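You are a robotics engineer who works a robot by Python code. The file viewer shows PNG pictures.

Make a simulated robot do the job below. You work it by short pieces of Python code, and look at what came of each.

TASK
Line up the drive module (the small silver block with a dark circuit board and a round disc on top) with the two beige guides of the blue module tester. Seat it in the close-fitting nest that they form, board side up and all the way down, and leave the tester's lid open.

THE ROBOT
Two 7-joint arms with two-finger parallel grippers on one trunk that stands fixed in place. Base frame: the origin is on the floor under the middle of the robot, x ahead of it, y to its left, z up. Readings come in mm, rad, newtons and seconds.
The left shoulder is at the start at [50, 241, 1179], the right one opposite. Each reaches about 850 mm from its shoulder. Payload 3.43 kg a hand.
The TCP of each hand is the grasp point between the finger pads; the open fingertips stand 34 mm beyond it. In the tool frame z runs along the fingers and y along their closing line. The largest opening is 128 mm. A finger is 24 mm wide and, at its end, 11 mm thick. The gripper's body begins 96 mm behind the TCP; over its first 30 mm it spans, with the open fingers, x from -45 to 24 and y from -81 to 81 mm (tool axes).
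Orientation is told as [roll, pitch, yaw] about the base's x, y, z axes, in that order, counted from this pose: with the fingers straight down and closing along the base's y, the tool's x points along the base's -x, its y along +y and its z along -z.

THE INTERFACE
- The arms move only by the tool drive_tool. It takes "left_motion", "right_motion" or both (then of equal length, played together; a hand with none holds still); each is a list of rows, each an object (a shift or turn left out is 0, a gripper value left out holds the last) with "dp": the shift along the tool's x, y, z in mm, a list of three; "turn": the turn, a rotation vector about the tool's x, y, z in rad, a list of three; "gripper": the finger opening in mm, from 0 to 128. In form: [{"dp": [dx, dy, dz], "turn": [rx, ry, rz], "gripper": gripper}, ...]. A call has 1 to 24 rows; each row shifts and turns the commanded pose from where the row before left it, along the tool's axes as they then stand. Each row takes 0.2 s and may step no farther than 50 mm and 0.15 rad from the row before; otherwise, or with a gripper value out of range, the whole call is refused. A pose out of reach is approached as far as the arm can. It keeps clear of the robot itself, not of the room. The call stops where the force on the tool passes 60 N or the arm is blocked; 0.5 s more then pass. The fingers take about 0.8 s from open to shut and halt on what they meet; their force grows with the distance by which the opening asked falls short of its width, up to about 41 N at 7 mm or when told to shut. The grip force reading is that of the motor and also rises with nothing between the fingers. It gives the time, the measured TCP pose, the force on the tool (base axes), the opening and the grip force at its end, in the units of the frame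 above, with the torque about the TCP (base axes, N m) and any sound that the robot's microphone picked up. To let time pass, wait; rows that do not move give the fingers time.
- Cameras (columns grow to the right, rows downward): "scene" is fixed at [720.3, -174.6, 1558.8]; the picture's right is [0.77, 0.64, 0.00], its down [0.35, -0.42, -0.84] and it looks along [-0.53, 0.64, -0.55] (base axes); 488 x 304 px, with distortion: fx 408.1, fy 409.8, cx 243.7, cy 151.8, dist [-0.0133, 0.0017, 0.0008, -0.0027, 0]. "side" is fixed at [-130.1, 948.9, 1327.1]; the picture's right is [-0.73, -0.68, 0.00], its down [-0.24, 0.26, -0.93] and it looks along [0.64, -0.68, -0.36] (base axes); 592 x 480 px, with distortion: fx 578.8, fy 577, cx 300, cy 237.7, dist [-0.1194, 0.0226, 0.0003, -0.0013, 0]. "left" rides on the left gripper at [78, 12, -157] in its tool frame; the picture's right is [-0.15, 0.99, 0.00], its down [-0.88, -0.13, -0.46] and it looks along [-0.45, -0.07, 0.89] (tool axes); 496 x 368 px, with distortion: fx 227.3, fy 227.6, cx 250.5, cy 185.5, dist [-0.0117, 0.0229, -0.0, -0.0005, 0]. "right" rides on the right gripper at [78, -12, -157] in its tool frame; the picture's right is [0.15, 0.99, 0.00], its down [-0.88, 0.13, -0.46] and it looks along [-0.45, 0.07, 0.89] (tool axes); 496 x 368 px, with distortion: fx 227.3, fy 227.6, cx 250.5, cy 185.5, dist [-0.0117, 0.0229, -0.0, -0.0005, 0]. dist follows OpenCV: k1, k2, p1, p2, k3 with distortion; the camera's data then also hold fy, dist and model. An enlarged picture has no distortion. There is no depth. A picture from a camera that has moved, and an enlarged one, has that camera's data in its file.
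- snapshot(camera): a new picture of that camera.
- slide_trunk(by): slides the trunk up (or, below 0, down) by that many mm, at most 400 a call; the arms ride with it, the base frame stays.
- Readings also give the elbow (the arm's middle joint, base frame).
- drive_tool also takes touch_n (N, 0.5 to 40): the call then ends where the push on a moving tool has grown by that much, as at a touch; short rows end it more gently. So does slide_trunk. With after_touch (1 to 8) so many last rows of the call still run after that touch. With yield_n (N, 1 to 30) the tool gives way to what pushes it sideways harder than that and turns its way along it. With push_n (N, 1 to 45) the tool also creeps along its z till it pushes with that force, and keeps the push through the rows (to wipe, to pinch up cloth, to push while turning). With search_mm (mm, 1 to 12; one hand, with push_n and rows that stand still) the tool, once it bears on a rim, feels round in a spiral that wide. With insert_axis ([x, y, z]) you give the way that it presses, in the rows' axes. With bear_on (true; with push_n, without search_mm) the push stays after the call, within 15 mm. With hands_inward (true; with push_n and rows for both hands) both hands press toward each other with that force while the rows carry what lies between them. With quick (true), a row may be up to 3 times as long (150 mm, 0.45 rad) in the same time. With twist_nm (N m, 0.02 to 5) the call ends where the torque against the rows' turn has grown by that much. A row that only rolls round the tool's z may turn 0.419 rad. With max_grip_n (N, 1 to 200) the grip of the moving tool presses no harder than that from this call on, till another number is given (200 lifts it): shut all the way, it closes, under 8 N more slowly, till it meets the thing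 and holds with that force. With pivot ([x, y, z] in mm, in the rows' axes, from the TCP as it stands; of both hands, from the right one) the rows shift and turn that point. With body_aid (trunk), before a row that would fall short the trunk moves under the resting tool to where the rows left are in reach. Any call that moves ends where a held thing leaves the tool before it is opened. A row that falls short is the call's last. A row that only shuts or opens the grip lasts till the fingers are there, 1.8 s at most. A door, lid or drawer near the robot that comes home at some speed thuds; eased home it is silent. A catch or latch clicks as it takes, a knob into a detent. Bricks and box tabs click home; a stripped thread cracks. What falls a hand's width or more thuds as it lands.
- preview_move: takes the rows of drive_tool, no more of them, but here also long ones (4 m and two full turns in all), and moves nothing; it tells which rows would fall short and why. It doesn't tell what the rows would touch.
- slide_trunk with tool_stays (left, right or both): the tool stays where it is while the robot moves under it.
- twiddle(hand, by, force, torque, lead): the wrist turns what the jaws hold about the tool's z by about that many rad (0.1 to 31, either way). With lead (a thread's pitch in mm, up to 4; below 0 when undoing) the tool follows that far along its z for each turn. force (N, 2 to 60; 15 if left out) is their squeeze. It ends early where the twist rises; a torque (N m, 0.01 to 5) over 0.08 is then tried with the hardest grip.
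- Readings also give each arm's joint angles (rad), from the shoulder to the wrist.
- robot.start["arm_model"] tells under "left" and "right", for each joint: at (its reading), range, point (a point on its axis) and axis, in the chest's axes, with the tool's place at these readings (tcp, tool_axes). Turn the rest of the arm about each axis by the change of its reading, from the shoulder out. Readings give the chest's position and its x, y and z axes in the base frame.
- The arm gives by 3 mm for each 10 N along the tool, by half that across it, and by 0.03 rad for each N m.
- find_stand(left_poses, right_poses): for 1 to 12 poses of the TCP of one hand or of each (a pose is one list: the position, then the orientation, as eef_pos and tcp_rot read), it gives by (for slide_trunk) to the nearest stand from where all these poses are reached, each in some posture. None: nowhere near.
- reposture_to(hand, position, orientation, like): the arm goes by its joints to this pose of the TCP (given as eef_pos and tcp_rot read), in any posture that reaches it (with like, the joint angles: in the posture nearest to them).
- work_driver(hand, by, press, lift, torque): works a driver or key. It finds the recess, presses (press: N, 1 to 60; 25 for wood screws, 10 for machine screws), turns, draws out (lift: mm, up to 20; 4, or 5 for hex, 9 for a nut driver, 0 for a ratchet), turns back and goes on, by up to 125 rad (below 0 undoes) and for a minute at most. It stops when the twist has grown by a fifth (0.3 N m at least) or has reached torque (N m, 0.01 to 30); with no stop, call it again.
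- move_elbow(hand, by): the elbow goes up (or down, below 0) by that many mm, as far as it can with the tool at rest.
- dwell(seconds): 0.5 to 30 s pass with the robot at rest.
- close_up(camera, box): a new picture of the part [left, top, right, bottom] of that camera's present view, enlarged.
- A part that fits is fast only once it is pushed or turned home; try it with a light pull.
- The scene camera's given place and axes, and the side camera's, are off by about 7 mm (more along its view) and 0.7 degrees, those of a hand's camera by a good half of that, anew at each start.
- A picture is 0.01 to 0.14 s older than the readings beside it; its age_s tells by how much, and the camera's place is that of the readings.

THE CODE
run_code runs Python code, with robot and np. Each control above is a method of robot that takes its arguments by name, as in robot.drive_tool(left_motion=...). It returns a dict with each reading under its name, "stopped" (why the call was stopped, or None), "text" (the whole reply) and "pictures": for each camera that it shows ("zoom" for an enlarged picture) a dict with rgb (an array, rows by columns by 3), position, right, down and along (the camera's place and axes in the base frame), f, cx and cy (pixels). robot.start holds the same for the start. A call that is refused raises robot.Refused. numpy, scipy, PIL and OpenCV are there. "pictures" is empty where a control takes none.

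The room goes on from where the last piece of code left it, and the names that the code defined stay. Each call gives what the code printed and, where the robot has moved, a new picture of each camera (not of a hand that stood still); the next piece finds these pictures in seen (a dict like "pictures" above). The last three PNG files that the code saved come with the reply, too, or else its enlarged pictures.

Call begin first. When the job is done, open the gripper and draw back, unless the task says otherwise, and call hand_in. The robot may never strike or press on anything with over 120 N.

Request:
begin()

```text
The code runs in /workdir/runs/start0.
time: 0.0
left_eef_pos: [387.7, 487.4, 1214.0]
left_tcp_rot: [0.0, 0.001, 0.002]
left_wrist_force: [-0.3, 0.2, -0.9]
left_wrist_torque: [-0.01, 0.03, 0.0]
left_grip_width: 128.1
left_gripper_force: 0.1
left_joint angles: [-0.148, 2.227, 0.333, 1.372, 2.194, -1.805, 0.04]
left_elbow: [98.7, 483.2, 1367.6]
right_eef_pos: [302.4, 37.9, 1224.0]
right_tcp_rot: [0.0, 0.001, -0.001]
right_wrist_force: [0.7, 0.3, 0.6]
right_wrist_torque: [0.02, 0.01, -0.01]
right_grip_width: 127.9
right_gripper_force: 0.0
right_joint angles: [2.082, 0.049, -1.182, 1.525, -1.035, 1.955, -1.456]
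right_elbow: [317.6, -239.6, 1336.5]
trunk travel left (down, up): [-350.0, 51.0]
chest position: [-1.2, 0.2, 1178.5]
chest axes: [[1.0, 0.0, 0.0], [0.0, 1.0, 0.0], [0.0, 0.0, 1.0]]
at 0 s; pictures: scene, right, left, side
```

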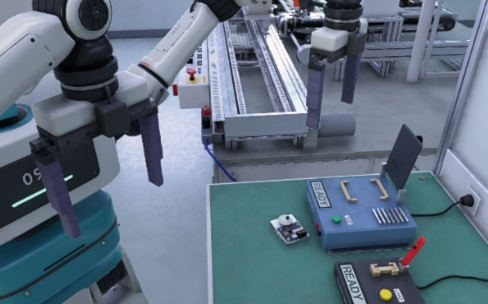

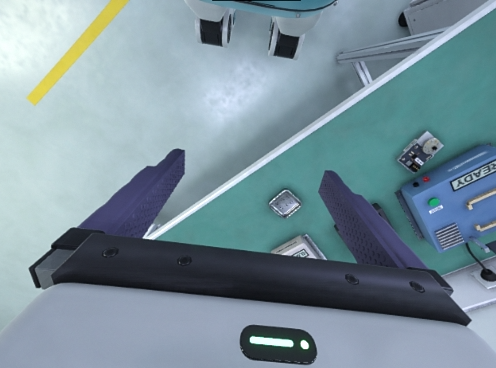

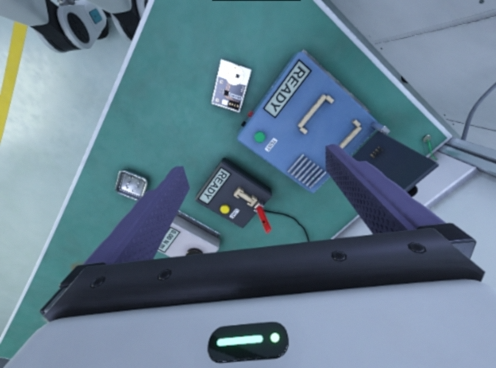

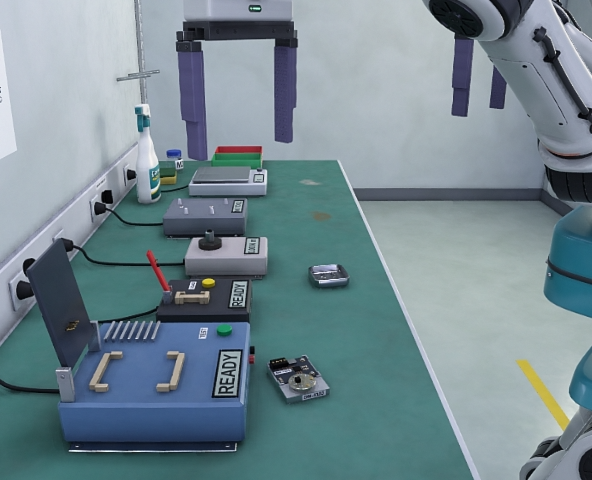

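```python
import numpy as np, cv2
from PIL import Image
print(robot.start.keys())
for k,v in robot.start['pictures'].items():
    print(k,{a:(b if a!='rgb' else b.shape) for a,b in v.items()})
r=robot.close_up(camera='side',box=[230,330,350,420]); z1=r['pictures']['zoom']
print({a:(b if a!='rgb' else b.shape) for a,b in z1.items()})
r=robot.close_up(camera='side',box=[40,300,260,460]); z2=r['pictures']['zoom']
r=robot.close_up(camera='left',box=[190,40,290,120]); z3=r['pictures']['zoom']
print(robot.start['arm_model'])
```

```text
dict_keys(['stopped', 'text', 'time', 'left_eef_pos', 'left_tcp_rot', 'left_wrist_force', 'left_wrist_torque', 'left_grip_width', 'left_gripper_force', 'left_joint angles', 'left_elbow', 'right_eef_pos', 'right_tcp_rot', 'right_wrist_force', 'right_wrist_torque', 'right_grip_width', 'right_gripper_force', 'right_joint angles', 'right_elbow', 'trunk travel left (down, up)', 'chest position', 'chest axes', 'pictures', 'arm_model'])
scene {'position': array([ 720.3, -174.6, 1558.8]), 'right': array([0.7713, 0.6365, 0.    ]), 'down': array([ 0.3494, -0.4234, -0.8358]), 'along': array([-0.532 ,  0.6447, -0.549 ]), 'f': 408.1, 'cx': 243.7, 'cy': 151.8, 'fy': 409.8, 'dist': array([-0.0133,  0.0017,  0.0008, -0.0027,  0.    ]), 'model': 'radial', 'age_s': 0.081, 'rgb': (304, 488, 3)}
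right {'position': array([ 225. ,   24.7, 1380.5]), 'right': array([-1.452e-01,  9.894e-01, -1.000e-04]), 'down': array([0.8809, 0.1292, 0.4553]), 'along': array([ 0.4505,  0.066 , -0.8903]), 'f': 227.3, 'cx': 250.5, 'cy': 185.5, 'fy': 227.6, 'dist': array([-0.0117,  0.0229, -0.    , -0.0005,  0.    ]), 'model': 'radial', 'age_s': 0.067, 'rgb': (368, 496, 3)}
left {'position': array([ 310.1,  499.5, 1369.6]), 'right': array([ 1.455e-01,  9.894e-01, -2.000e-04]), 'down': array([ 0.8799, -0.1293,  0.4571]), 'along': array([ 0.4522, -0.0666, -0.8894]), 'f': 227.3, 'cx': 250.5, 'cy': 185.5, 'fy': 227.6, 'dist': array([-0.0117,  0.0229, -0.    , -0.0005,  0.    ]), 'model': 'radial', 'age_s': 0.087, 'rgb': (368, 496, 3)}
side {'position': array([-130.1,  948.9, 1327.1]), 'right': array([-0.7313, -0.6821,  0.    ]), 'down': array([-0.2436,  0.2611, -0.9341]), 'along': array([ 0.6371, -0.683 , -0.3571]), 'f': 578.8, 'cx': 300.0, 'cy': 237.7, 'fy': 577.0, 'dist': array([-0.1194,  0.0226,  0.0003, -0.0013,  0.    ]), 'model': 'radial', 'age_s': 0.098, 'rgb': (480, 592, 3)}
{'position': array([-130.1,  948.9, 1327.1]), 'right': array([-0.7313, -0.6821,  0.    ]), 'down': array([-0.2436,  0.2611, -0.9341]), 'along': array([ 0.6371, -0.683 , -0.3571]), 'f': 2819.6, 'cx': 344.9, 'cy': -436.2, 'age_s': 0.098, 'rgb': (483, 592, 3)}
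{'left': {'at': [-0.14923, 2.22617, 0.33301, 1.37183, 2.19423, -1.80484, 0.04067], 'range': [[-1.15192, 2.96706], [-0.40143, 2.56563], [-2.56563, 2.56563], [0.03491, 2.51327], [-2.86234, 2.86234], [-2.00713, 2.00713], [-3.00197, 3.00197]], 'point': [[50.0, 176.7, 0.0], [50.0, 241.1, 0.0], [58.4, 314.9, 56.1], [97.6, 482.9, 189.2], [188.8, 495.6, 222.9], [387.0, 487.7, 270.3], [387.1, 487.7, 215.3]], 'axis': [[0.0, -1.0, 0.0], [0.9889, 0.0, -0.1487], [-0.0906, -0.7928, -0.6027], [0.2119, 0.576, -0.7895], [-0.9718, 0.0386, -0.2327], [-0.0396, -0.9992, -0.0001], [-0.0008, -0.0001, 1.0]], 'slides': [False, False, False, False, False, False, False], 'tcp': [387.2, 487.7, 34.3], 'tool_axes': [[-1.0, -0.0011, -0.0008], [-0.0011, 1.0, 0.0001], [0.0008, 0.0001, -1.0]]}, 'right': {'at': [2.08253, 0.04974, -1.18159, 1.52577, -1.03568, 1.95512, -1.45613], 'range': [[-1.15192, 2.96706], [-0.40143, 2.56563], [-2.56563, 2.56563], [0.03491, 2.51327], [-2.86234, 2.86234], [-2.00713, 2.00713], [-3.00197, 3.00197]], 'point': [[50.0, -176.8, 0.0], [50.0, -241.2, 0.0], [131.0, -245.8, 45.5], [317.0, -238.1, 158.7], [324.3, -151.5, 204.2], [302.6, 36.4, 280.7], [302.6, 36.4, 225.7]], 'axis': [[0.0, -1.0, 0.0], [0.4898, 0.0, -0.8719], [0.8708, -0.0497, 0.4892], [-0.4696, -0.379, 0.7974], [-0.1064, 0.9209, 0.375], [-0.9934, -0.1148, 0.0], [0.0, 0.0, -1.0]], 'slides': [False, False, False, False, False, False, False], 'tcp': [302.6, 36.4, 44.7], 'tool_axes': [[-1.0, -0.0003, 0.0], [-0.0003, 1.0, 0.0], [0.0, 0.0, -1.0]]}}
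at 0 s; pictures: 002_zoom.png, 003_zoom.png, 004_zoom.png
```

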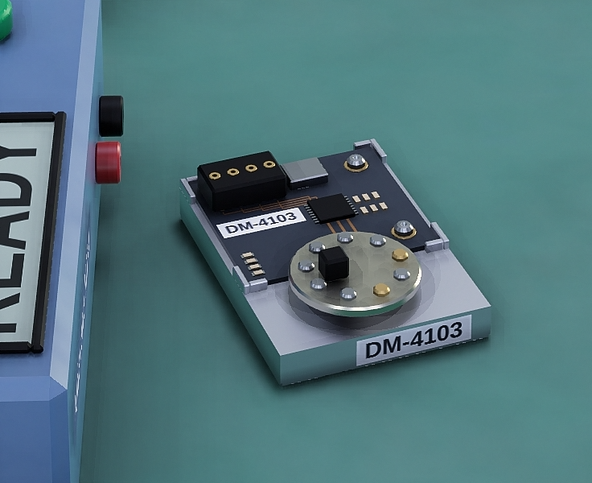

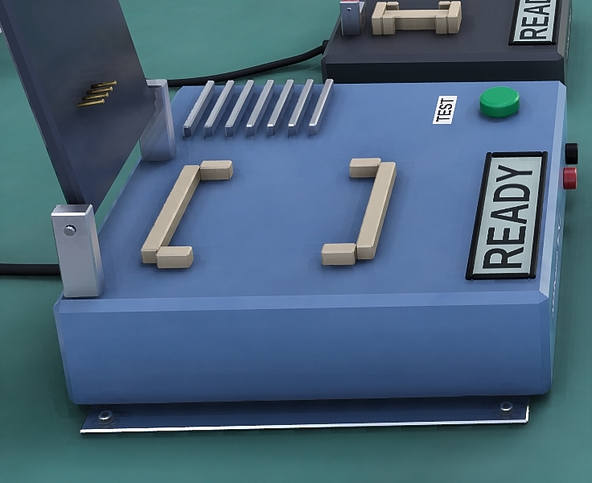

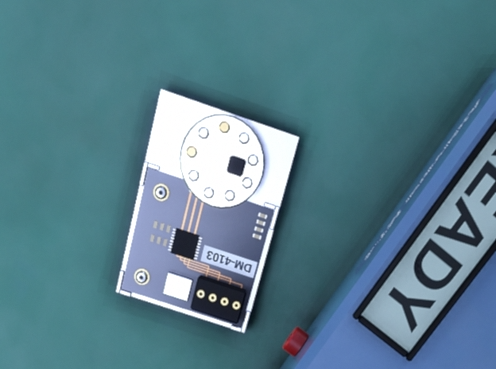

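```python
from scipy.spatial.transform import Rotation as Rot
def ray(p,u,v):
    fy=p.get('fy',p['f'])
    if 'dist' in p and p['dist'] is not None:
        K=np.array([[p['f'],0,p['cx']],[0,fy,p['cy']],[0,0,1.]])
        x,y=cv2.undistortPoints(np.array([[[u,v]]],float),K,np.array(p['dist'],float))[0,0]
    else:
        x=(u-p['cx'])/p['f']; y=(v-p['cy'])/fy
    d=np.array(p['along'])+x*np.array(p['right'])+y*np.array(p['down'])
    return np.array(p['position'],float), d/np.linalg.norm(d)
def onz(p,u,v,z):
    o,d=ray(p,u,v); return o+d*(z-o[2])/d[2]
def proj(p,X):
    X=np.array(X,float)-p['position']
    c=np.array([X@p['right'],X@p['down'],X@p['along']])
    x,y=c[0]/c[2],c[1]/c[2]
    if 'dist' in p and p['dist'] is not None:
        k1,k2,p1,p2,k3=p['dist']; r2=x*x+y*y; f=1+k1*r2+k2*r2*r2+k3*r2**3
        x,y=x*f+2*p1*x*y+p2*(r2+2*x*x), y*f+p1*(r2+2*y*y)+2*p2*x*y
    return np.array([p['cx']+p['f']*x,p['cy']+p.get('fy',p['f'])*y])
def tri(obs):
    A=np.zeros((3,3));b=np.zeros(3);R=[]
    for p,u,v in obs:
        o,d=ray(p,u,v);M=np.eye(3)-np.outer(d,d);A+=M;b+=M@o;R.append((o,M))
    X=np.linalg.solve(A,b)
    return X,[round(float(np.linalg.norm(M@(X-o))),2) for o,M in R]
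np.set_printoptions(precision=2,suppress=True)
# module base corners
for s,l in [((280,356),(298,138)),((492,306),(162,90)),((375,141),(117,291)),((181,180),(245,332))]:
    print(tri([(z1,*s),(z3,*l)]))
r=robot.close_up(camera='left',box=[280,80,380,160]); z4=r['pictures']['zoom']
r=robot.close_up(camera='left',box=[340,110,440,190]); z5=r['pictures']['zoom']
r=robot.close_up(camera='scene',box=[300,110,440,260]); z6=r['pictures']['zoom']
```

```text
(array([312.51, 499.91, 858.75]), [0.0, 0.0])
(array([285.58, 444.73, 858.86]), [0.59, 0.59])
(array([362.22, 408.27, 861.4 ]), [0.31, 0.31])
(array([388.64, 463.62, 862.44]), [0.19, 0.19])
at 0 s; pictures: 005_zoom.png, 006_zoom.png, 007_zoom.png
```

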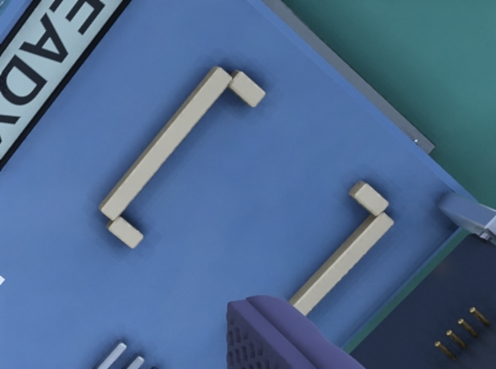

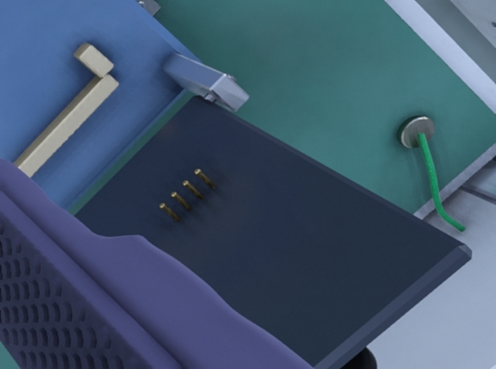

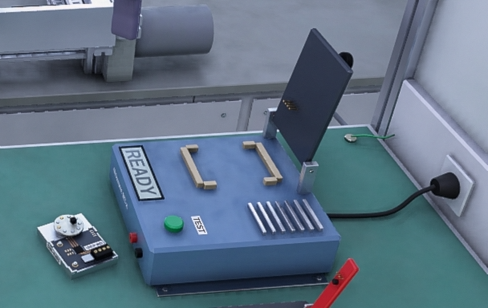

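```python
# front bar ends(top)
pts={'bar1 +y end':((368,246),(221,70)),'bar1 -y end':((387,164),(108,211)),'bar2 +y end':((150,249),(386,217)),
'tab1a':((339,248),(248,88)),'tab1b':((365,160),(126,232)),'tab2a':((175,250),(369,196))}
for k,(s,l) in pts.items(): print(k,tri([(z2,*s),(z4,*l)]))
print('pin',tri([(z2,79,105),(z5,198,172)]), tri([(z2,91,88),(z5,162,206)]))
print('lid corner',tri([(z5,470,250),(z6,314,28)]))
print('lid corner2',tri([(z6,353,70),(robot.start['pictures']['side'],62,238)]))
print('table',tri([(z1,282,385),(z6,76,277)]))
print(onz(z1,282,385,845),onz(z1,282,385,840))
```

```text
bar1 +y end (array([373.71, 629.28, 916.77]), [0.46, 0.46])
bar1 -y end (array([423.96, 581.67, 916.78]), [0.8, 0.8])
bar2 +y end (array([443.65, 699.47, 917.5 ]), [0.76, 0.76])
tab1a (array([381.93, 639.79, 917.22]), [0.16, 0.16])
tab1b (array([433.52, 588.45, 918.2 ]), [0.5, 0.5])
tab2a (array([433.81, 691.96, 917.67]), [1.19, 1.19])
pin (array([467.15, 708.06, 985.45]), [4.27, 4.27]) (array([479.68, 696.36, 984.38]), [4.36, 4.36])
lid corner (array([ 469.33,  746.8 , 1068.8 ]), [1.25, 1.25])
lid corner2 (array([ 540.29,  668.49, 1075.23]), [2.46, 2.46])
table (array([349.42, 457.25, 806.04]), [3.2, 3.2])
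[316.22 495.47 845.  ] [320.85 490.77 840.  ]
at 0 s; pictures: none, as the robot has not moved
```

```python
R0=np.diag([-1.,1,-1])
def Rof(rpy): return Rot.from_euler('xyz',rpy).as_matrix()@R0
state=dict(robot.start)
def upd(r):
    global state
    for k,v in r.items():
        if k!='pictures': state[k]=v
    return r
def pose(): return np.array(state['left_eef_pos'],float),Rof(state['left_tcp_rot'])
def rows_to(P,rpy,step=30,astep=0.12,grip=None,frm=None):
    p,R=frm if frm is not None else pose()
    P=np.array(P,float);Rt=Rof(rpy)
    rv=Rot.from_matrix(R.T@Rt).as_rotvec()
    n=int(max(1,np.ceil(np.linalg.norm(P-p)/step),np.ceil(np.linalg.norm(rv)/astep)))
    rows=[];Rc=R.copy()
    for i in range(n):
        row={'dp':[float(x) for x in Rc.T@((P-p)/n)],'turn':[float(x) for x in rv/n]}
        if grip is not None: row['gripper']=grip
        rows.append(row);Rc=Rc@Rot.from_rotvec(rv/n).as_matrix()
    return rows
def show(r):
    print('stopped',r['stopped'],'t',r['time'],'pos',r['left_eef_pos'],'rot',r['left_tcp_rot'],'F',r['left_wrist_force'],'T',r['left_wrist_torque'],'w',r['left_grip_width'],r['left_gripper_force'])
def go(P,rpy,step=30,astep=0.12,grip=None,**kw):
    r=upd(robot.drive_tool(left_motion=rows_to(P,rpy,step,astep,grip),**kw)); show(r); return r
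print(robot.preview_move(left_motion=rows_to([345,452,1030],[0,0,-0.44]))['text'])
print(robot.find_stand(left_poses=[[337,454,880,0,0,-0.44],[434,640,940,0,0,0.79]])['text'])
r=go([345,452,1030],[0,0,-0.44]); print(r['text'])
```

```text
every row is in reach
by: 0.0
stopped None t 1.9 pos [344.8, 451.6, 1029.2] rot [0.002, -0.005, -0.443] F [0.6, 0.3, 0.0] T [0.0, 0.02, -0.01] w 128.1 0.1
time: 1.9
left_eef_pos: [344.8, 451.6, 1029.2]
left_tcp_rot: [0.002, -0.005, -0.443]
left_wrist_force: [0.6, 0.3, 0.0]
left_wrist_torque: [0.0, 0.02, -0.01]
left_grip_width: 128.1
left_gripper_force: 0.1
left_joint angles: [0.182, 1.765, -0.031, 1.965, 1.803, -1.634, -0.063]
left_elbow: [60.0, 545.4, 1242.9]
right_eef_pos: [302.4, 37.5, 1224.1]
right_tcp_rot: [0.0, 0.001, -0.001]
right_wrist_force: [-0.2, -1.6, 0.4]
right_wrist_torque: [-0.01, -0.05, -0.01]
right_grip_width: 127.9
right_gripper_force: 0.1
right_joint angles: [2.082, 0.051, -1.182, 1.527, -1.037, 1.955, -1.456]
right_elbow: [315.6, -236.4, 1338.5]
left joints allow a turn about the tool's z of: [2.967, -3.491]
trunk travel left (down, up): [-350.0, 51.0]
chest position: [-1.2, -0.1, 1179.0]
chest axes: [[1.0, 0.0, 0.0], [0.0, 1.0, 0.0004], [0.0, -0.0004, 1.0]]
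at 2 s; pictures: scene, left, side
```

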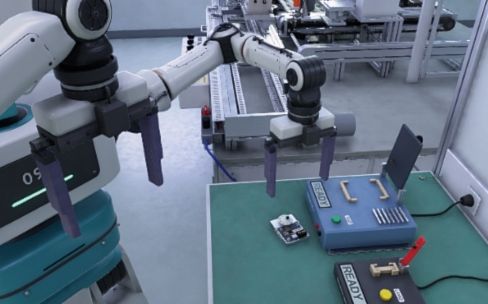

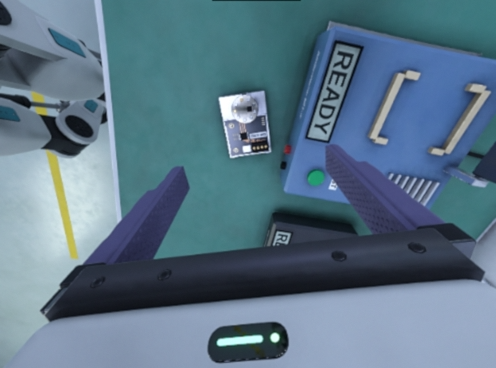

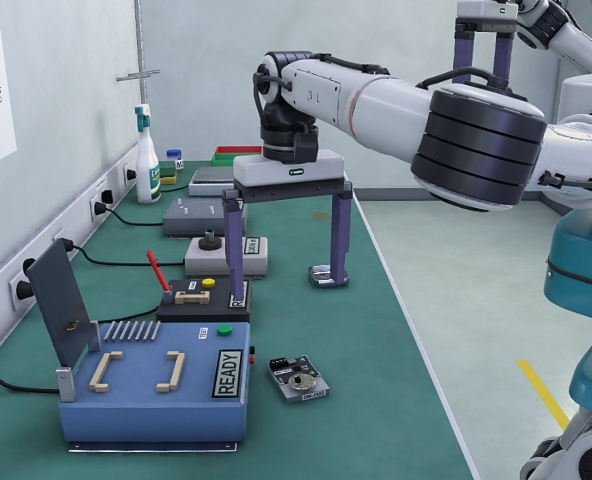

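```python
views={}
def zoom(name,cam,box):
    r=robot.close_up(camera=cam,box=[int(b) for b in box]); p=r['pictures']['zoom']
    p=dict(p); p['tcp']=np.array(state['left_eef_pos']); p['rpy']=np.array(state['left_tcp_rot']); views[name]=p
    return p
def save(name,scale=2,fn=None):
    im=Image.fromarray(views[name]['rgb']); im=im.resize((im.width*scale,im.height*scale),Image.BICUBIC); im.save(fn or name+'.png')
for n,p in [('m0',z3),('n0',z4)]:
    p=dict(p); p['tcp']=np.array(robot.start['left_eef_pos']); p['rpy']=np.array(robot.start['left_tcp_rot']); views[n]=p
zoom('m1','left',[190,82,300,164]); zoom('n1','left',[355,60,496,165])
save('m1');save('n1')
print({a:b for a,b in views['m1'].items() if a!='rgb'})
```

```text
{'position': array([ 279. ,  494.7, 1186.2]), 'right': array([0.56, 0.83, 0.  ]), 'down': array([ 0.74, -0.5 ,  0.46]), 'along': array([ 0.38, -0.25, -0.89]), 'f': 1021.2, 'cx': 272.4, 'cy': 465.3, 'age_s': 0.088, 'tcp': array([ 344.8,  451.6, 1029.2]), 'rpy': array([ 0.  , -0.01, -0.44])}
at 2 s; pictures: m1.png, n1.png
```

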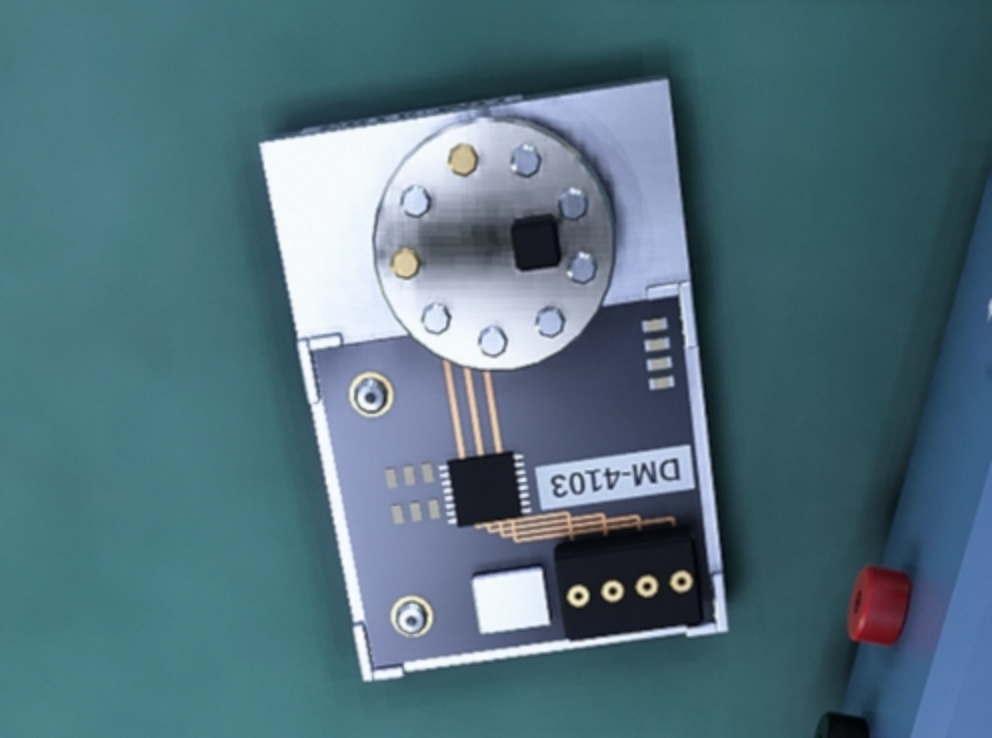

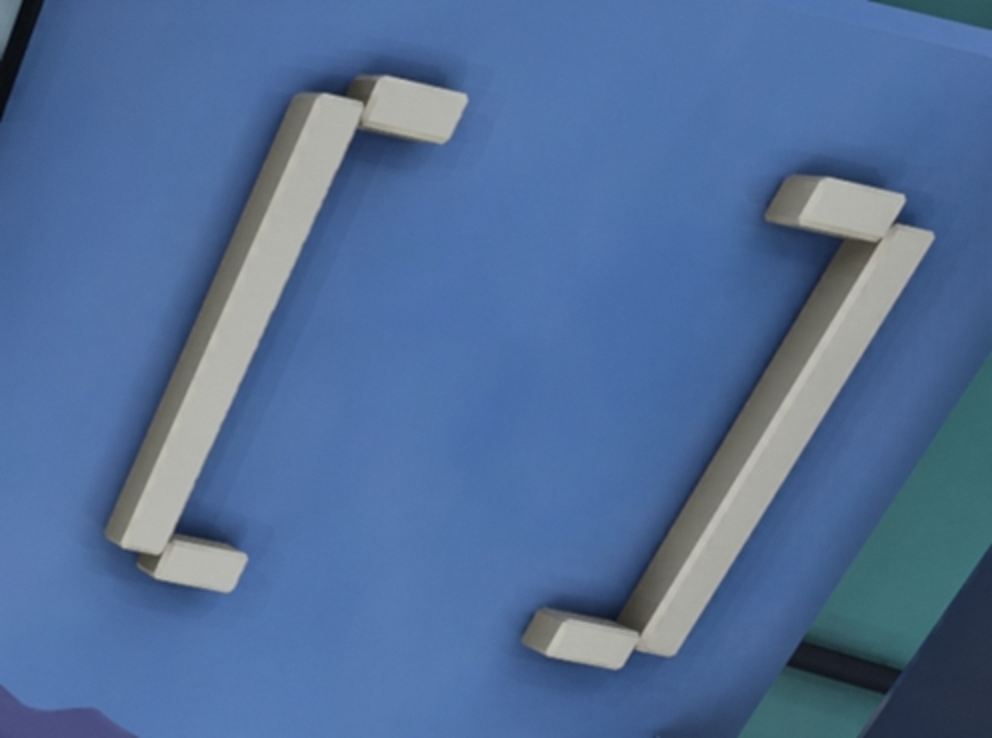

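```python
def autobox(p,pts,m=8):
    uv=np.array([proj(p,X) for X in pts]); lo=uv.min(0)-m; hi=uv.max(0)+m
    c=(lo+hi)/2; w=max(hi[0]-lo[0],(hi[1]-lo[1])*496/368,83); h=w*368/496
    l=np.clip(c[0]-w/2,0,496-w); t=np.clip(c[1]-h/2,0,368-h)
    return [round(l),round(t),round(l+w),round(t+h)]
Mc=[[312.5,499.9,859],[285.6,444.7,859],[362.2,408.3,861],[388.6,463.6,862]]
Nc=[[368,632,917],[428,575,917],[442,706,917],[502,649,917]]
r=go([400,520,1040],[0,0,0.2])
p=r['pictures']['left']
zoom('m2','left',autobox(p,Mc)); zoom('n2','left',autobox(p,Nc))
save('m2');save('n2')
```

```text
stopped None t 3.5 pos [399.5, 521.1, 1039.1] rot [-0.002, 0.007, 0.203] F [-0.2, 0.2, -0.2] T [-0.02, 0.0, 0.0] w 128.1 0.0
Traceback (most recent call last):
  File "code6", line 10, in <module>
    p=r['pictures']['left']
      ~~~~~~~~~~~~~^^^^^^^^
KeyError: 'left'
at 3 s; pictures: scene, left, side
```

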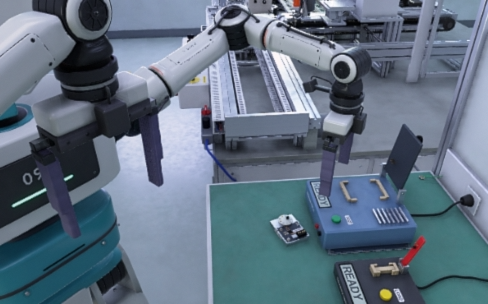

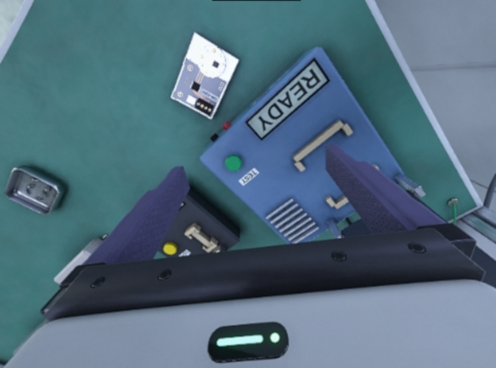

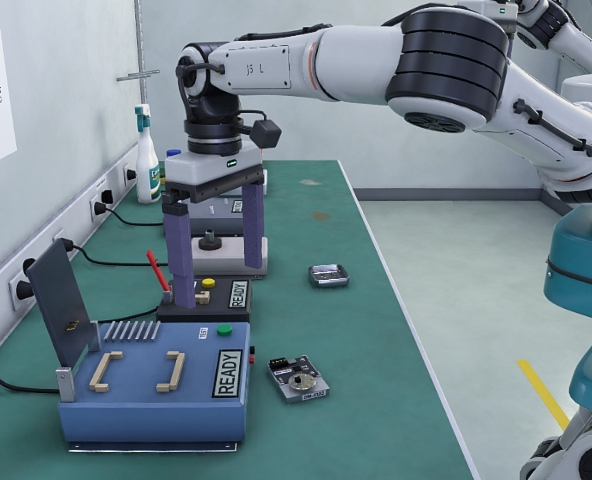

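```python
r=go([428,634,1020],[0,0,0.79])
p=r['pictures']['left']
zoom('n3','left',autobox(p,Nc))
print(autobox(p,Mc))
save('n3')
```

```text
stopped None t 4.9 pos [429.7, 635.1, 1019.7] rot [-0.003, -0.005, 0.788] F [-0.4, 1.2, 0.0] T [-0.02, 0.02, 0.04] w 128.1 0.0
Traceback (most recent call last):
  File "code7", line 3, in <module>
    p=r['pictures']['left']
      ~~~~~~~~~~~~~^^^^^^^^
KeyError: 'left'
at 5 s; pictures: scene, left, side
```

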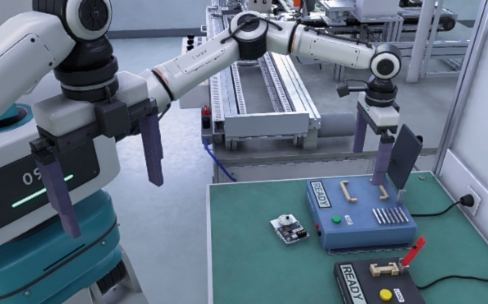

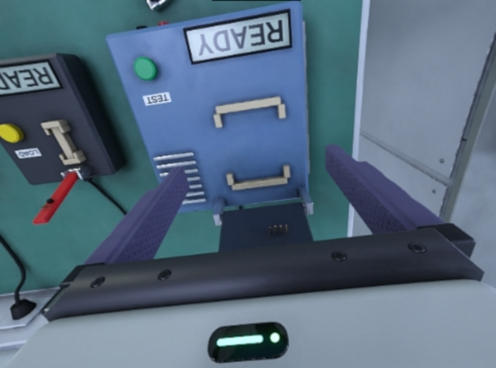

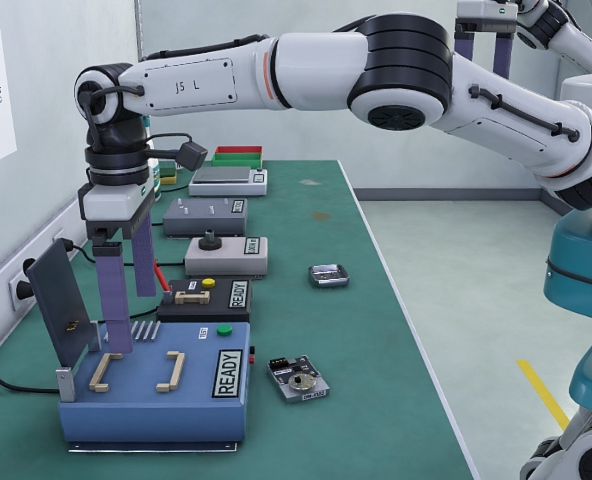

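```python
def snap(cam='left'): return robot.snapshot(camera=cam)['pictures'][cam]
p=snap()
zoom('n3','left',autobox(p,Nc)); save('n3')
r=go([428,634,965],[0,0,0.79])
p=snap()
zoom('n4','left',autobox(p,Nc)); save('n4')
```

```text
stopped None t 5.7 pos [426.4, 632.2, 965.3] rot [0.0, 0.002, 0.789] F [0.2, -0.2, -0.1] T [0.01, 0.01, 0.0] w 128.1 0.0
at 6 s; pictures: scene, left, side, n3.png, n4.png
```

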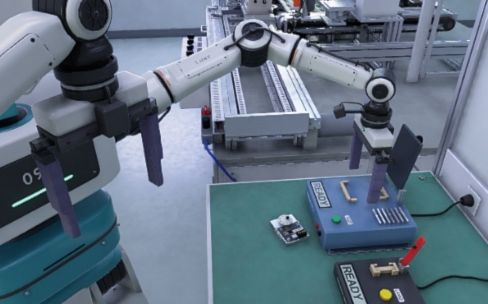

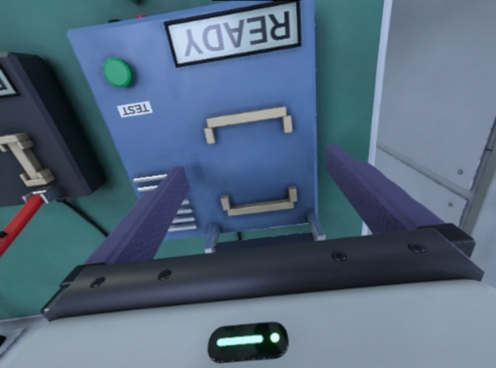

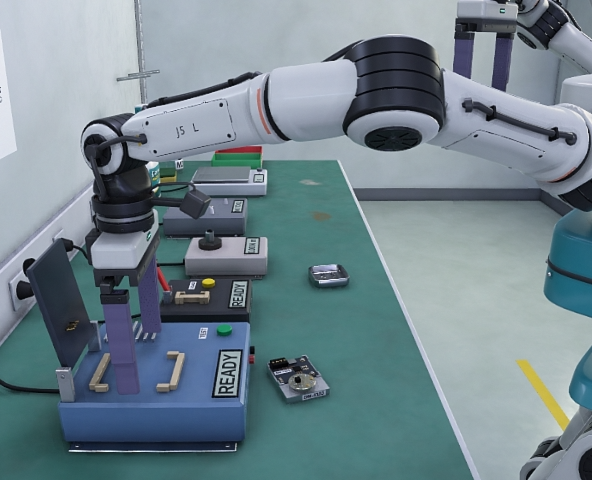

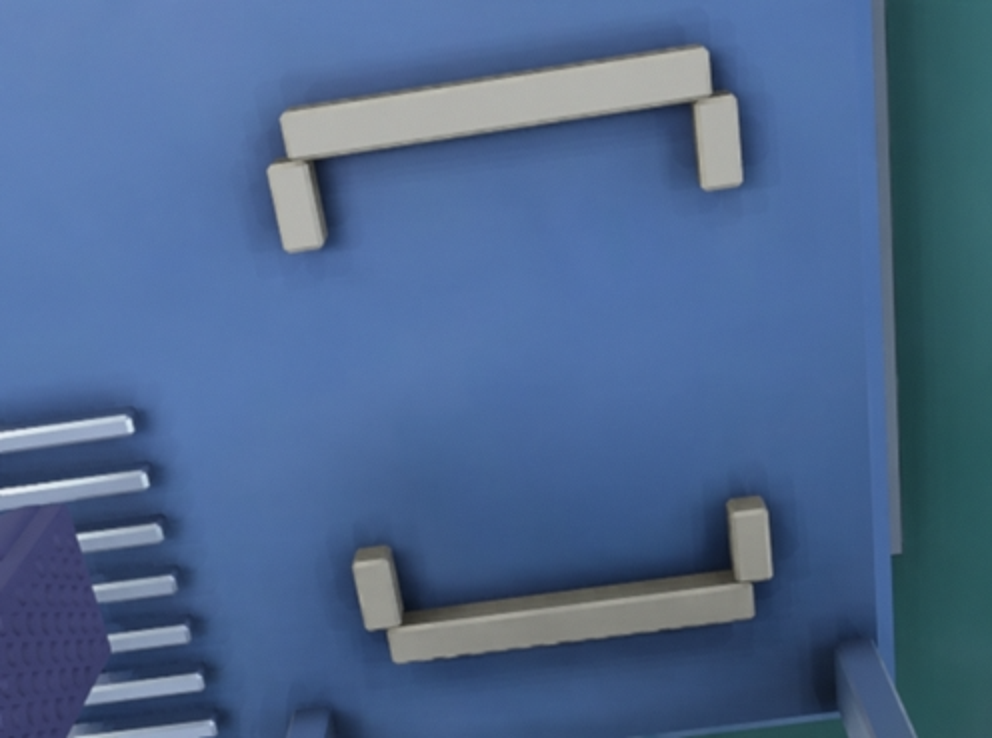

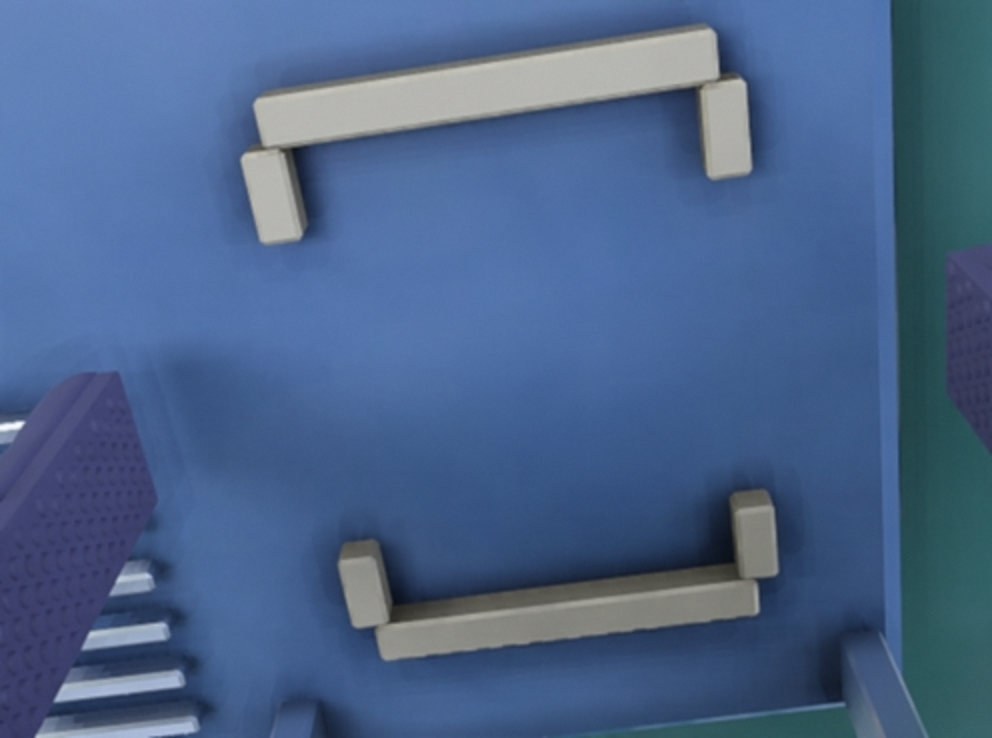

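```python
r=go([426,632,1030],[0,0,0.79])
r=go([400,500,1000],[0,0,0.3])
p=snap(); zoom('m2','left',autobox(p,Mc)); save('m2')
r=go([350,440,990],[0,0,-1.2])
p=snap(); zoom('m3','left',autobox(p,Mc)); save('m3')
r=go([337,454,950],[0,0,-0.44],grip=88)
p=snap(); zoom('m4','left',autobox(p,Mc)); save('m4')
```

```text
stopped None t 6.7 pos [426.6, 633.3, 1029.9] rot [0.001, 0.004, 0.788] F [0.4, 0.5, -0.4] T [-0.01, -0.03, -0.04] w 128.1 0.1
stopped None t 8.1 pos [401.4, 497.5, 1000.3] rot [0.006, -0.009, 0.3] F [0.2, -0.3, -0.3] T [0.0, -0.01, 0.01] w 128.1 0.1
stopped None t 11.1 pos [349.3, 441.5, 991.4] rot [-0.005, -0.005, -1.201] F [0.1, -0.2, 0.6] T [0.01, 0.02, -0.01] w 128.1 0.1
stopped None t 12.9 pos [336.2, 454.4, 949.1] rot [-0.001, 0.006, -0.433] F [0.3, 0.2, 0.8] T [0.02, -0.02, -0.03] w 88.2 0.0
at 13 s; pictures: scene, left, side, m2.png, m3.png, m4.png
```

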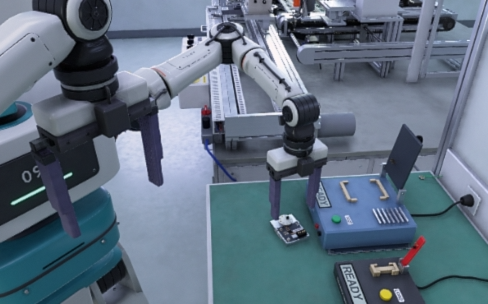

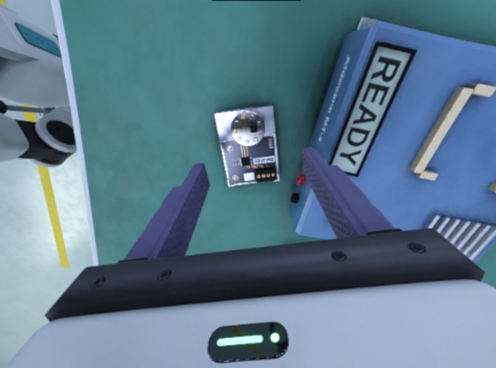

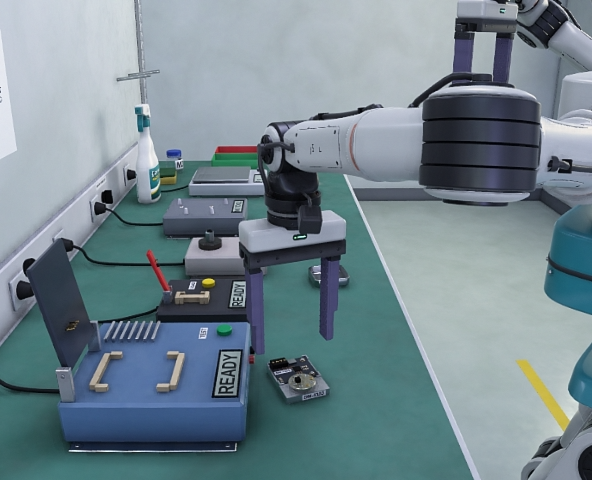

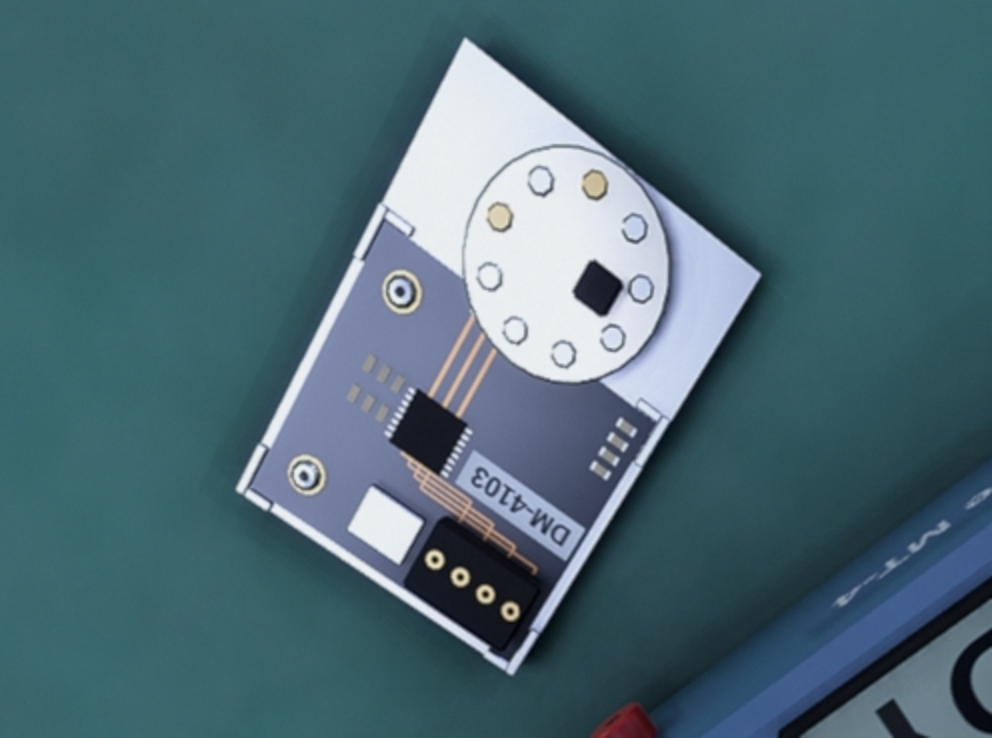

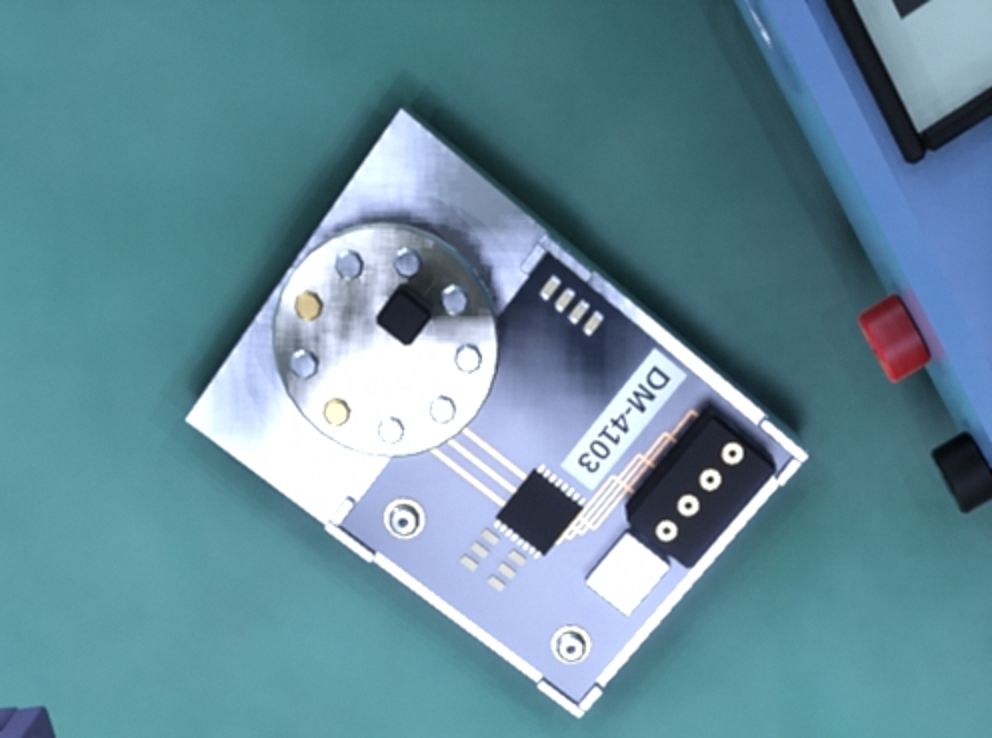

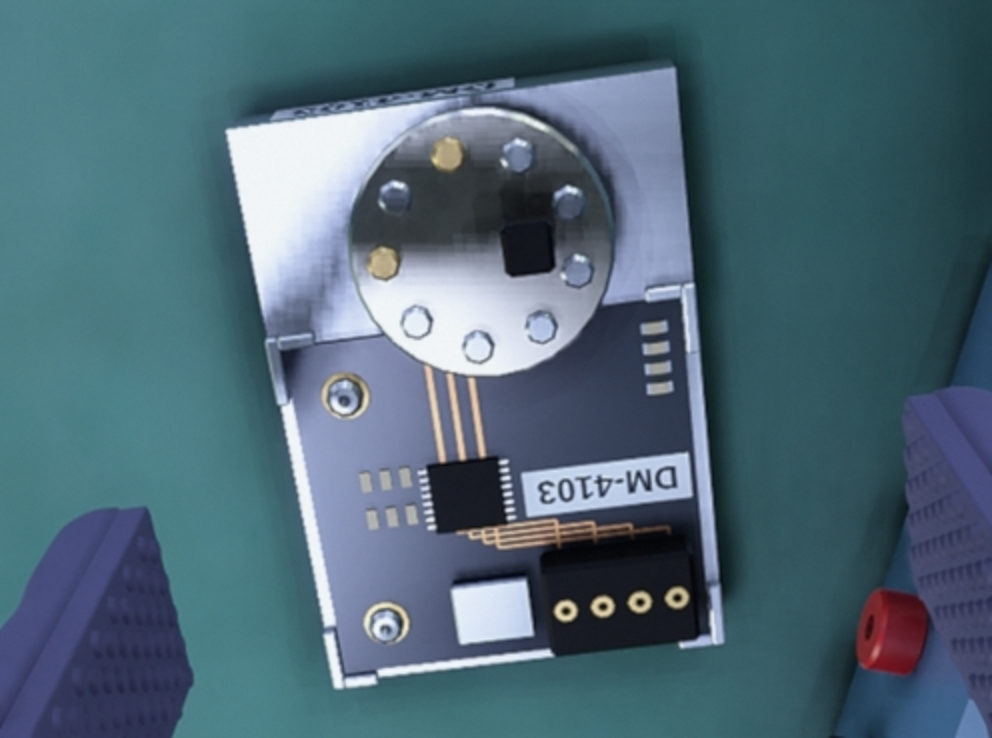

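```python
from scipy.optimize import least_squares
obs2={'m1':dict(A=(260,144),B=(667,79),C=(364,681),D=(727,630),R1=(577,596),R4=(681,581),G1=(463,159),G2=(404,263),S1=(370,397),S2=(411,619)),
'm2':dict(A=(464,38),B=(762,274),C=(236,490),D=(513,675),R1=(434,559),R4=(510,611),G1=(595,184),G2=(499,216),S1=(399,291),S2=(305,475)),
'm3':dict(A=(186,419),B=(402,108),C=(580,717),D=(808,457),R1=(666,530),R4=(732,453),G1=(308,305),G2=(337,412),S1=(402,522),S2=(570,647)),
'm4':dict(A=(226,129),B=(675,67),C=(334,688),D=(723,643),R1=(565,610),R4=(677,597),G1=(447,153),G2=(383,263),S1=(344,398),S2=(385,626)),
'n3':dict(T1=(296,207),T2=(720,142),T3=(376,594),T4=(752,545)),
'n4':dict(T1=(272,197),T2=(727,129),T3=(363,592),T4=(756,541)),
'n1':dict(T1=(199,567),T2=(415,110),T3=(594,643),T4=(852,207))}
obs={v:{k:(np.array(x)+.5)/2-.5 for k,x in d.items()} for v,d in obs2.items()}
obs['m0']={k:np.array(x,float) for k,x in dict(A=(162,90),B=(299,138),C=(116,291),D=(245,332),R1=(201,294),R4=(237,305),G1=(224,127),G2=(191,151.5),S1=(161,192),S2=(141,277)).items()}
obs['n0']={k:np.array(x,float) for k,x in dict(T1=(126,232),T2=(249,88),T4=(370,197)).items()}
names=sorted({k for d in obs.values() for k in d})
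def corr(p,c,e=None):
    Rt=Rof(p['rpy']); q=dict(p)
    dR=Rt@Rot.from_rotvec(c[3:6]).as_matrix()@Rt.T
    q['position']=p['position']+Rt@c[:3]
    if e is not None:
        E=Rot.from_rotvec(e[3:]).as_matrix(); dR=E@dR; q['position']=p['tcp']+E@(q['position']-p['tcp'])+e[:3]
    for k in('right','down','along'): q[k]=dR@p[k]
    return q
X0=np.array([tri([(views[v],*obs[v][k]) for v in obs if k in obs[v]])[0] for k in names])
for k in names: print(k,tri([(views[v],*obs[v][k]) for v in obs if k in obs[v]]))
def res(x):
    c=x[:6];X=x[6:].reshape(-1,3);o=[]
    for v in obs:
        q=corr(views[v],c)
        for k in obs[v]: o+=list((proj(q,X[names.index(k)])-obs[v][k])/0.7)
    o+=list(c[:3]/4)+list(c[3:]/0.007)
    return np.array(o)
s=least_squares(res,np.r_[np.zeros(6),X0.ravel()],x_scale=np.r_[1,1,1,.003,.003,.003,np.ones(X0.size)])
cal=s.x[:6];X=dict(zip(names,s.x[6:].reshape(-1,3)))
print(cal[:3],cal[3:]*1000,'rms',np.sqrt(np.mean(s.fun**2))*.7)
print('sd',np.sqrt(np.diag(np.linalg.inv(s.jac.T@s.jac)))[:9]*[1,1,1,1e3,1e3,1e3,1,1,1])
for k in names: print(k,X[k])
for v in obs:
    q=corr(views[v],cal); print(v,np.mean([proj(q,X[k])-obs[v][k] for k in obs[v]],0))
for a,b in ['AB','CD','AC','BD',('T1','T2'),('T3','T4'),('T1','T3'),('T2','T4')]:
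    d=X[b]-X[a]; print(a,b,np.linalg.norm(d[:2]),np.degrees(np.arctan2(d[1],d[0])))
```

```text
A (array([285.83, 444.22, 870.36]), [2.13, 2.56, 3.82, 1.74, 2.24])
B (array([311.53, 497.71, 866.77]), [1.86, 3.06, 3.95, 1.5, 2.81])
C (array([360.46, 407.88, 869.91]), [1.78, 3.06, 3.5, 1.86, 1.97])
D (array([386.33, 461.58, 869.61]), [1.65, 3.15, 4.01, 1.84, 2.99])
G1 (array([303.15, 467.85, 877.42]), [1.77, 2.85, 3.8, 1.7, 2.22])
G2 (array([310.13, 452.69, 877.28]), [1.9, 2.84, 3.76, 1.61, 2.02])
R1 (array([366.24, 445.71, 875.71]), [1.79, 2.99, 3.49, 1.76, 2.67])
R4 (array([373.29, 460.52, 875.77]), [1.69, 2.94, 3.69, 1.75, 2.91])
S1 (array([323.47, 436.39, 872.9 ]), [1.85, 2.67, 3.71, 1.87, 2.18])
S2 (array([355.97, 420.46, 870.45]), [1.7, 3.09, 3.44, 1.82, 2.08])
T1 (array([433.06, 588.02, 911.98]), [3.15, 1.76, 3.33, 2.08])
T2 (array([380.26, 639.15, 915.55]), [2.96, 1.63, 3.29, 2.26])
T3 (array([485.22, 641.06, 913.14]), [2.82, 0.82, 2.96])
T4 (array([433.45, 692.99, 913.22]), [2.94, 1.29, 2.66, 1.16])
[ 3.4  -1.36  5.15] [7.72 2.89 2.52] rms 1.6892018908585122
sd [0.19 0.14 3.5  0.4  0.43 0.95 0.17 0.24 3.77]
A [279.81 438.23 844.58]
B [307.31 495.44 844.79]
C [358.53 400.85 849.35]
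D [385.34 457.47 850.56]
G1 [298.47 463.77 853.91]
G2 [305.85 447.66 853.95]
R1 [364.56 440.79 855.96]
R4 [371.82 456.41 856.66]
S1 [319.92 430.34 849.71]
S2 [353.86 414.07 849.69]
T1 [430.48 583.54 906.04]
T2 [378.19 635.92 905.91]
T3 [484.   637.24 906.03]
T4 [431.41 689.32 905.65]
m1 [ 3.4  -0.25]
m2 [-2.72  0.18]
m3 [-1.28  0.37]
m4 [-0.42 -0.85]
n3 [-2.17 -1.57]
n4 [4.47 0.84]
n1 [-0.39  1.8 ]
m0 [-0.17  0.03]
n0 [0.01 0.74]
A B 63.48063272105341 64.32377752695281
C D 62.644044503014804 64.66668202636573
A C 87.15043353827261 -25.397844365068323
B D 86.77548320492885 -25.949763633441023
T1 T2 74.01807417539368 134.94962101971547
T3 T4 74.01656488945217 135.2802248632754
T1 T3 75.81737939279441 45.100694198807645
T2 T4 75.39029116103963 45.09946655682873
at 13 s; pictures: none, as the robot has not moved
```

```python
def bundle(obs,sp=0.35,sr=0.0012,extra=None):
    names=sorted({k for d in obs.values() for k in d}); vs=list(obs)
    X0=np.array([tri([(views[v],*obs[v][k]) for v in obs if k in obs[v]])[0] for k in names])
    n=X0.size
    def res(x):
        c=x[:6];X=x[6:6+n].reshape(-1,3);E=x[6+n:].reshape(-1,6);o=[]
        for v,e in zip(vs,E):
            q=corr(views[v],c,e)
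            for k in obs[v]: o+=list((proj(q,X[names.index(k)])-obs[v][k])/0.5)
        o+=list(c[:3]/4)+list(c[3:]/0.007)+list(E[:,:3].ravel()/sp)+list(E[:,3:].ravel()/sr)
        if extra: o+=list(extra(c,dict(zip(names,X))))
        return np.array(o)
    sc=np.r_[1,1,1,.003,.003,.003]
    s=least_squares(res,np.r_[np.zeros(6),X0.ravel(),np.zeros(6*len(vs))],x_scale=np.r_[sc,np.ones(n),np.tile(sc,len(vs))])
    cal=s.x[:6];X=dict(zip(names,s.x[6:6+n].reshape(-1,3)));E=dict(zip(vs,s.x[6+n:].reshape(-1,6)))
    print(cal[:3],cal[3:]*1000,'chi',np.sum(s.fun**2),len(s.fun)-len(s.x))
    print('sd',np.sqrt(np.diag(np.linalg.inv(s.jac.T@s.jac)))[:9]*[1,1,1,1e3,1e3,1e3,1,1,1])
    for v in vs: print(v,E[v][:3],E[v][3:]*1000)
    return cal,X,E
cal,X,E=bundle(obs)
for k in X: print(k,X[k])
for a,b in ['AB','CD','AC','BD',('T1','T2'),('T3','T4'),('T1','T3'),('T2','T4')]:
    d=X[b]-X[a]; print(a,b,np.linalg.norm(d[:2]),np.degrees(np.arctan2(d[1],d[0])))
zoom('s1','side',[235,320,345,410]); save('s1')
zoom('s2','scene',[255,175,345,250]); save('s2')
zoom('f1','left',[165,115,355,255]); save('f1')
```

```text
[ 2.61 -1.37  0.8 ] [6.27 4.4  1.89] chi 129.5550852076603 88
sd [0.61 0.58 3.96 1.54 1.68 3.56 0.52 0.44 4.2 ]
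m1 [ 0.59  0.77 -0.03] [ 1.69 -1.29 -0.99]
m2 [ 0.   -0.69 -0.18] [-1.06 -0.24 -0.23]
m3 [-0.93 -0.13 -0.  ] [-0.35  1.53  0.45]
m4 [ 0.32  0.04 -0.01] [ 0.11 -0.28  1.12]
n3 [ 0.05 -1.13 -0.32] [-1.78 -0.07  0.69]
n4 [-0.49  1.07 -0.1 ] [0.52 0.48 0.85]
n1 [0.33 0.37 0.24] [ 0.98 -0.58 -2.15]
m0 [0.02 0.01 0.22] [-0.11  0.1   0.24]
n0 [ 0.11 -0.31  0.17] [-0.27 -0.74 -0.02]
A [280.58 439.84 855.43]
B [307.47 495.87 855.45]
C [357.98 402.82 858.53]
D [384.33 458.53 859.65]
G1 [298.83 464.83 864.52]
G2 [306.08 449.04 864.4 ]
R1 [363.84 442.14 865.24]
R4 [370.99 457.48 865.85]
S1 [319.9  432.02 859.87]
S2 [353.33 415.89 859.1 ]
T1 [430.03 583.83 912.42]
T2 [377.85 635.1  914.41]
T3 [482.15 636.61 913.88]
T4 [429.94 687.2  915.03]
A B 62.14821742635469 64.36486971413665
C D 61.62322831673926 64.67968470121099
A C 85.79093052051051 -25.561858881173237
B D 85.45328326060749 -25.914195410337467
T1 T2 73.15424748585225 135.5110545312954
T3 T4 72.7034920665835 135.90414567674486
T1 T3 74.17188213689343 45.35600154911122
T2 T4 73.675710635547 45.00307887700816
at 13 s; pictures: s1.png, s2.png, f1.png
```

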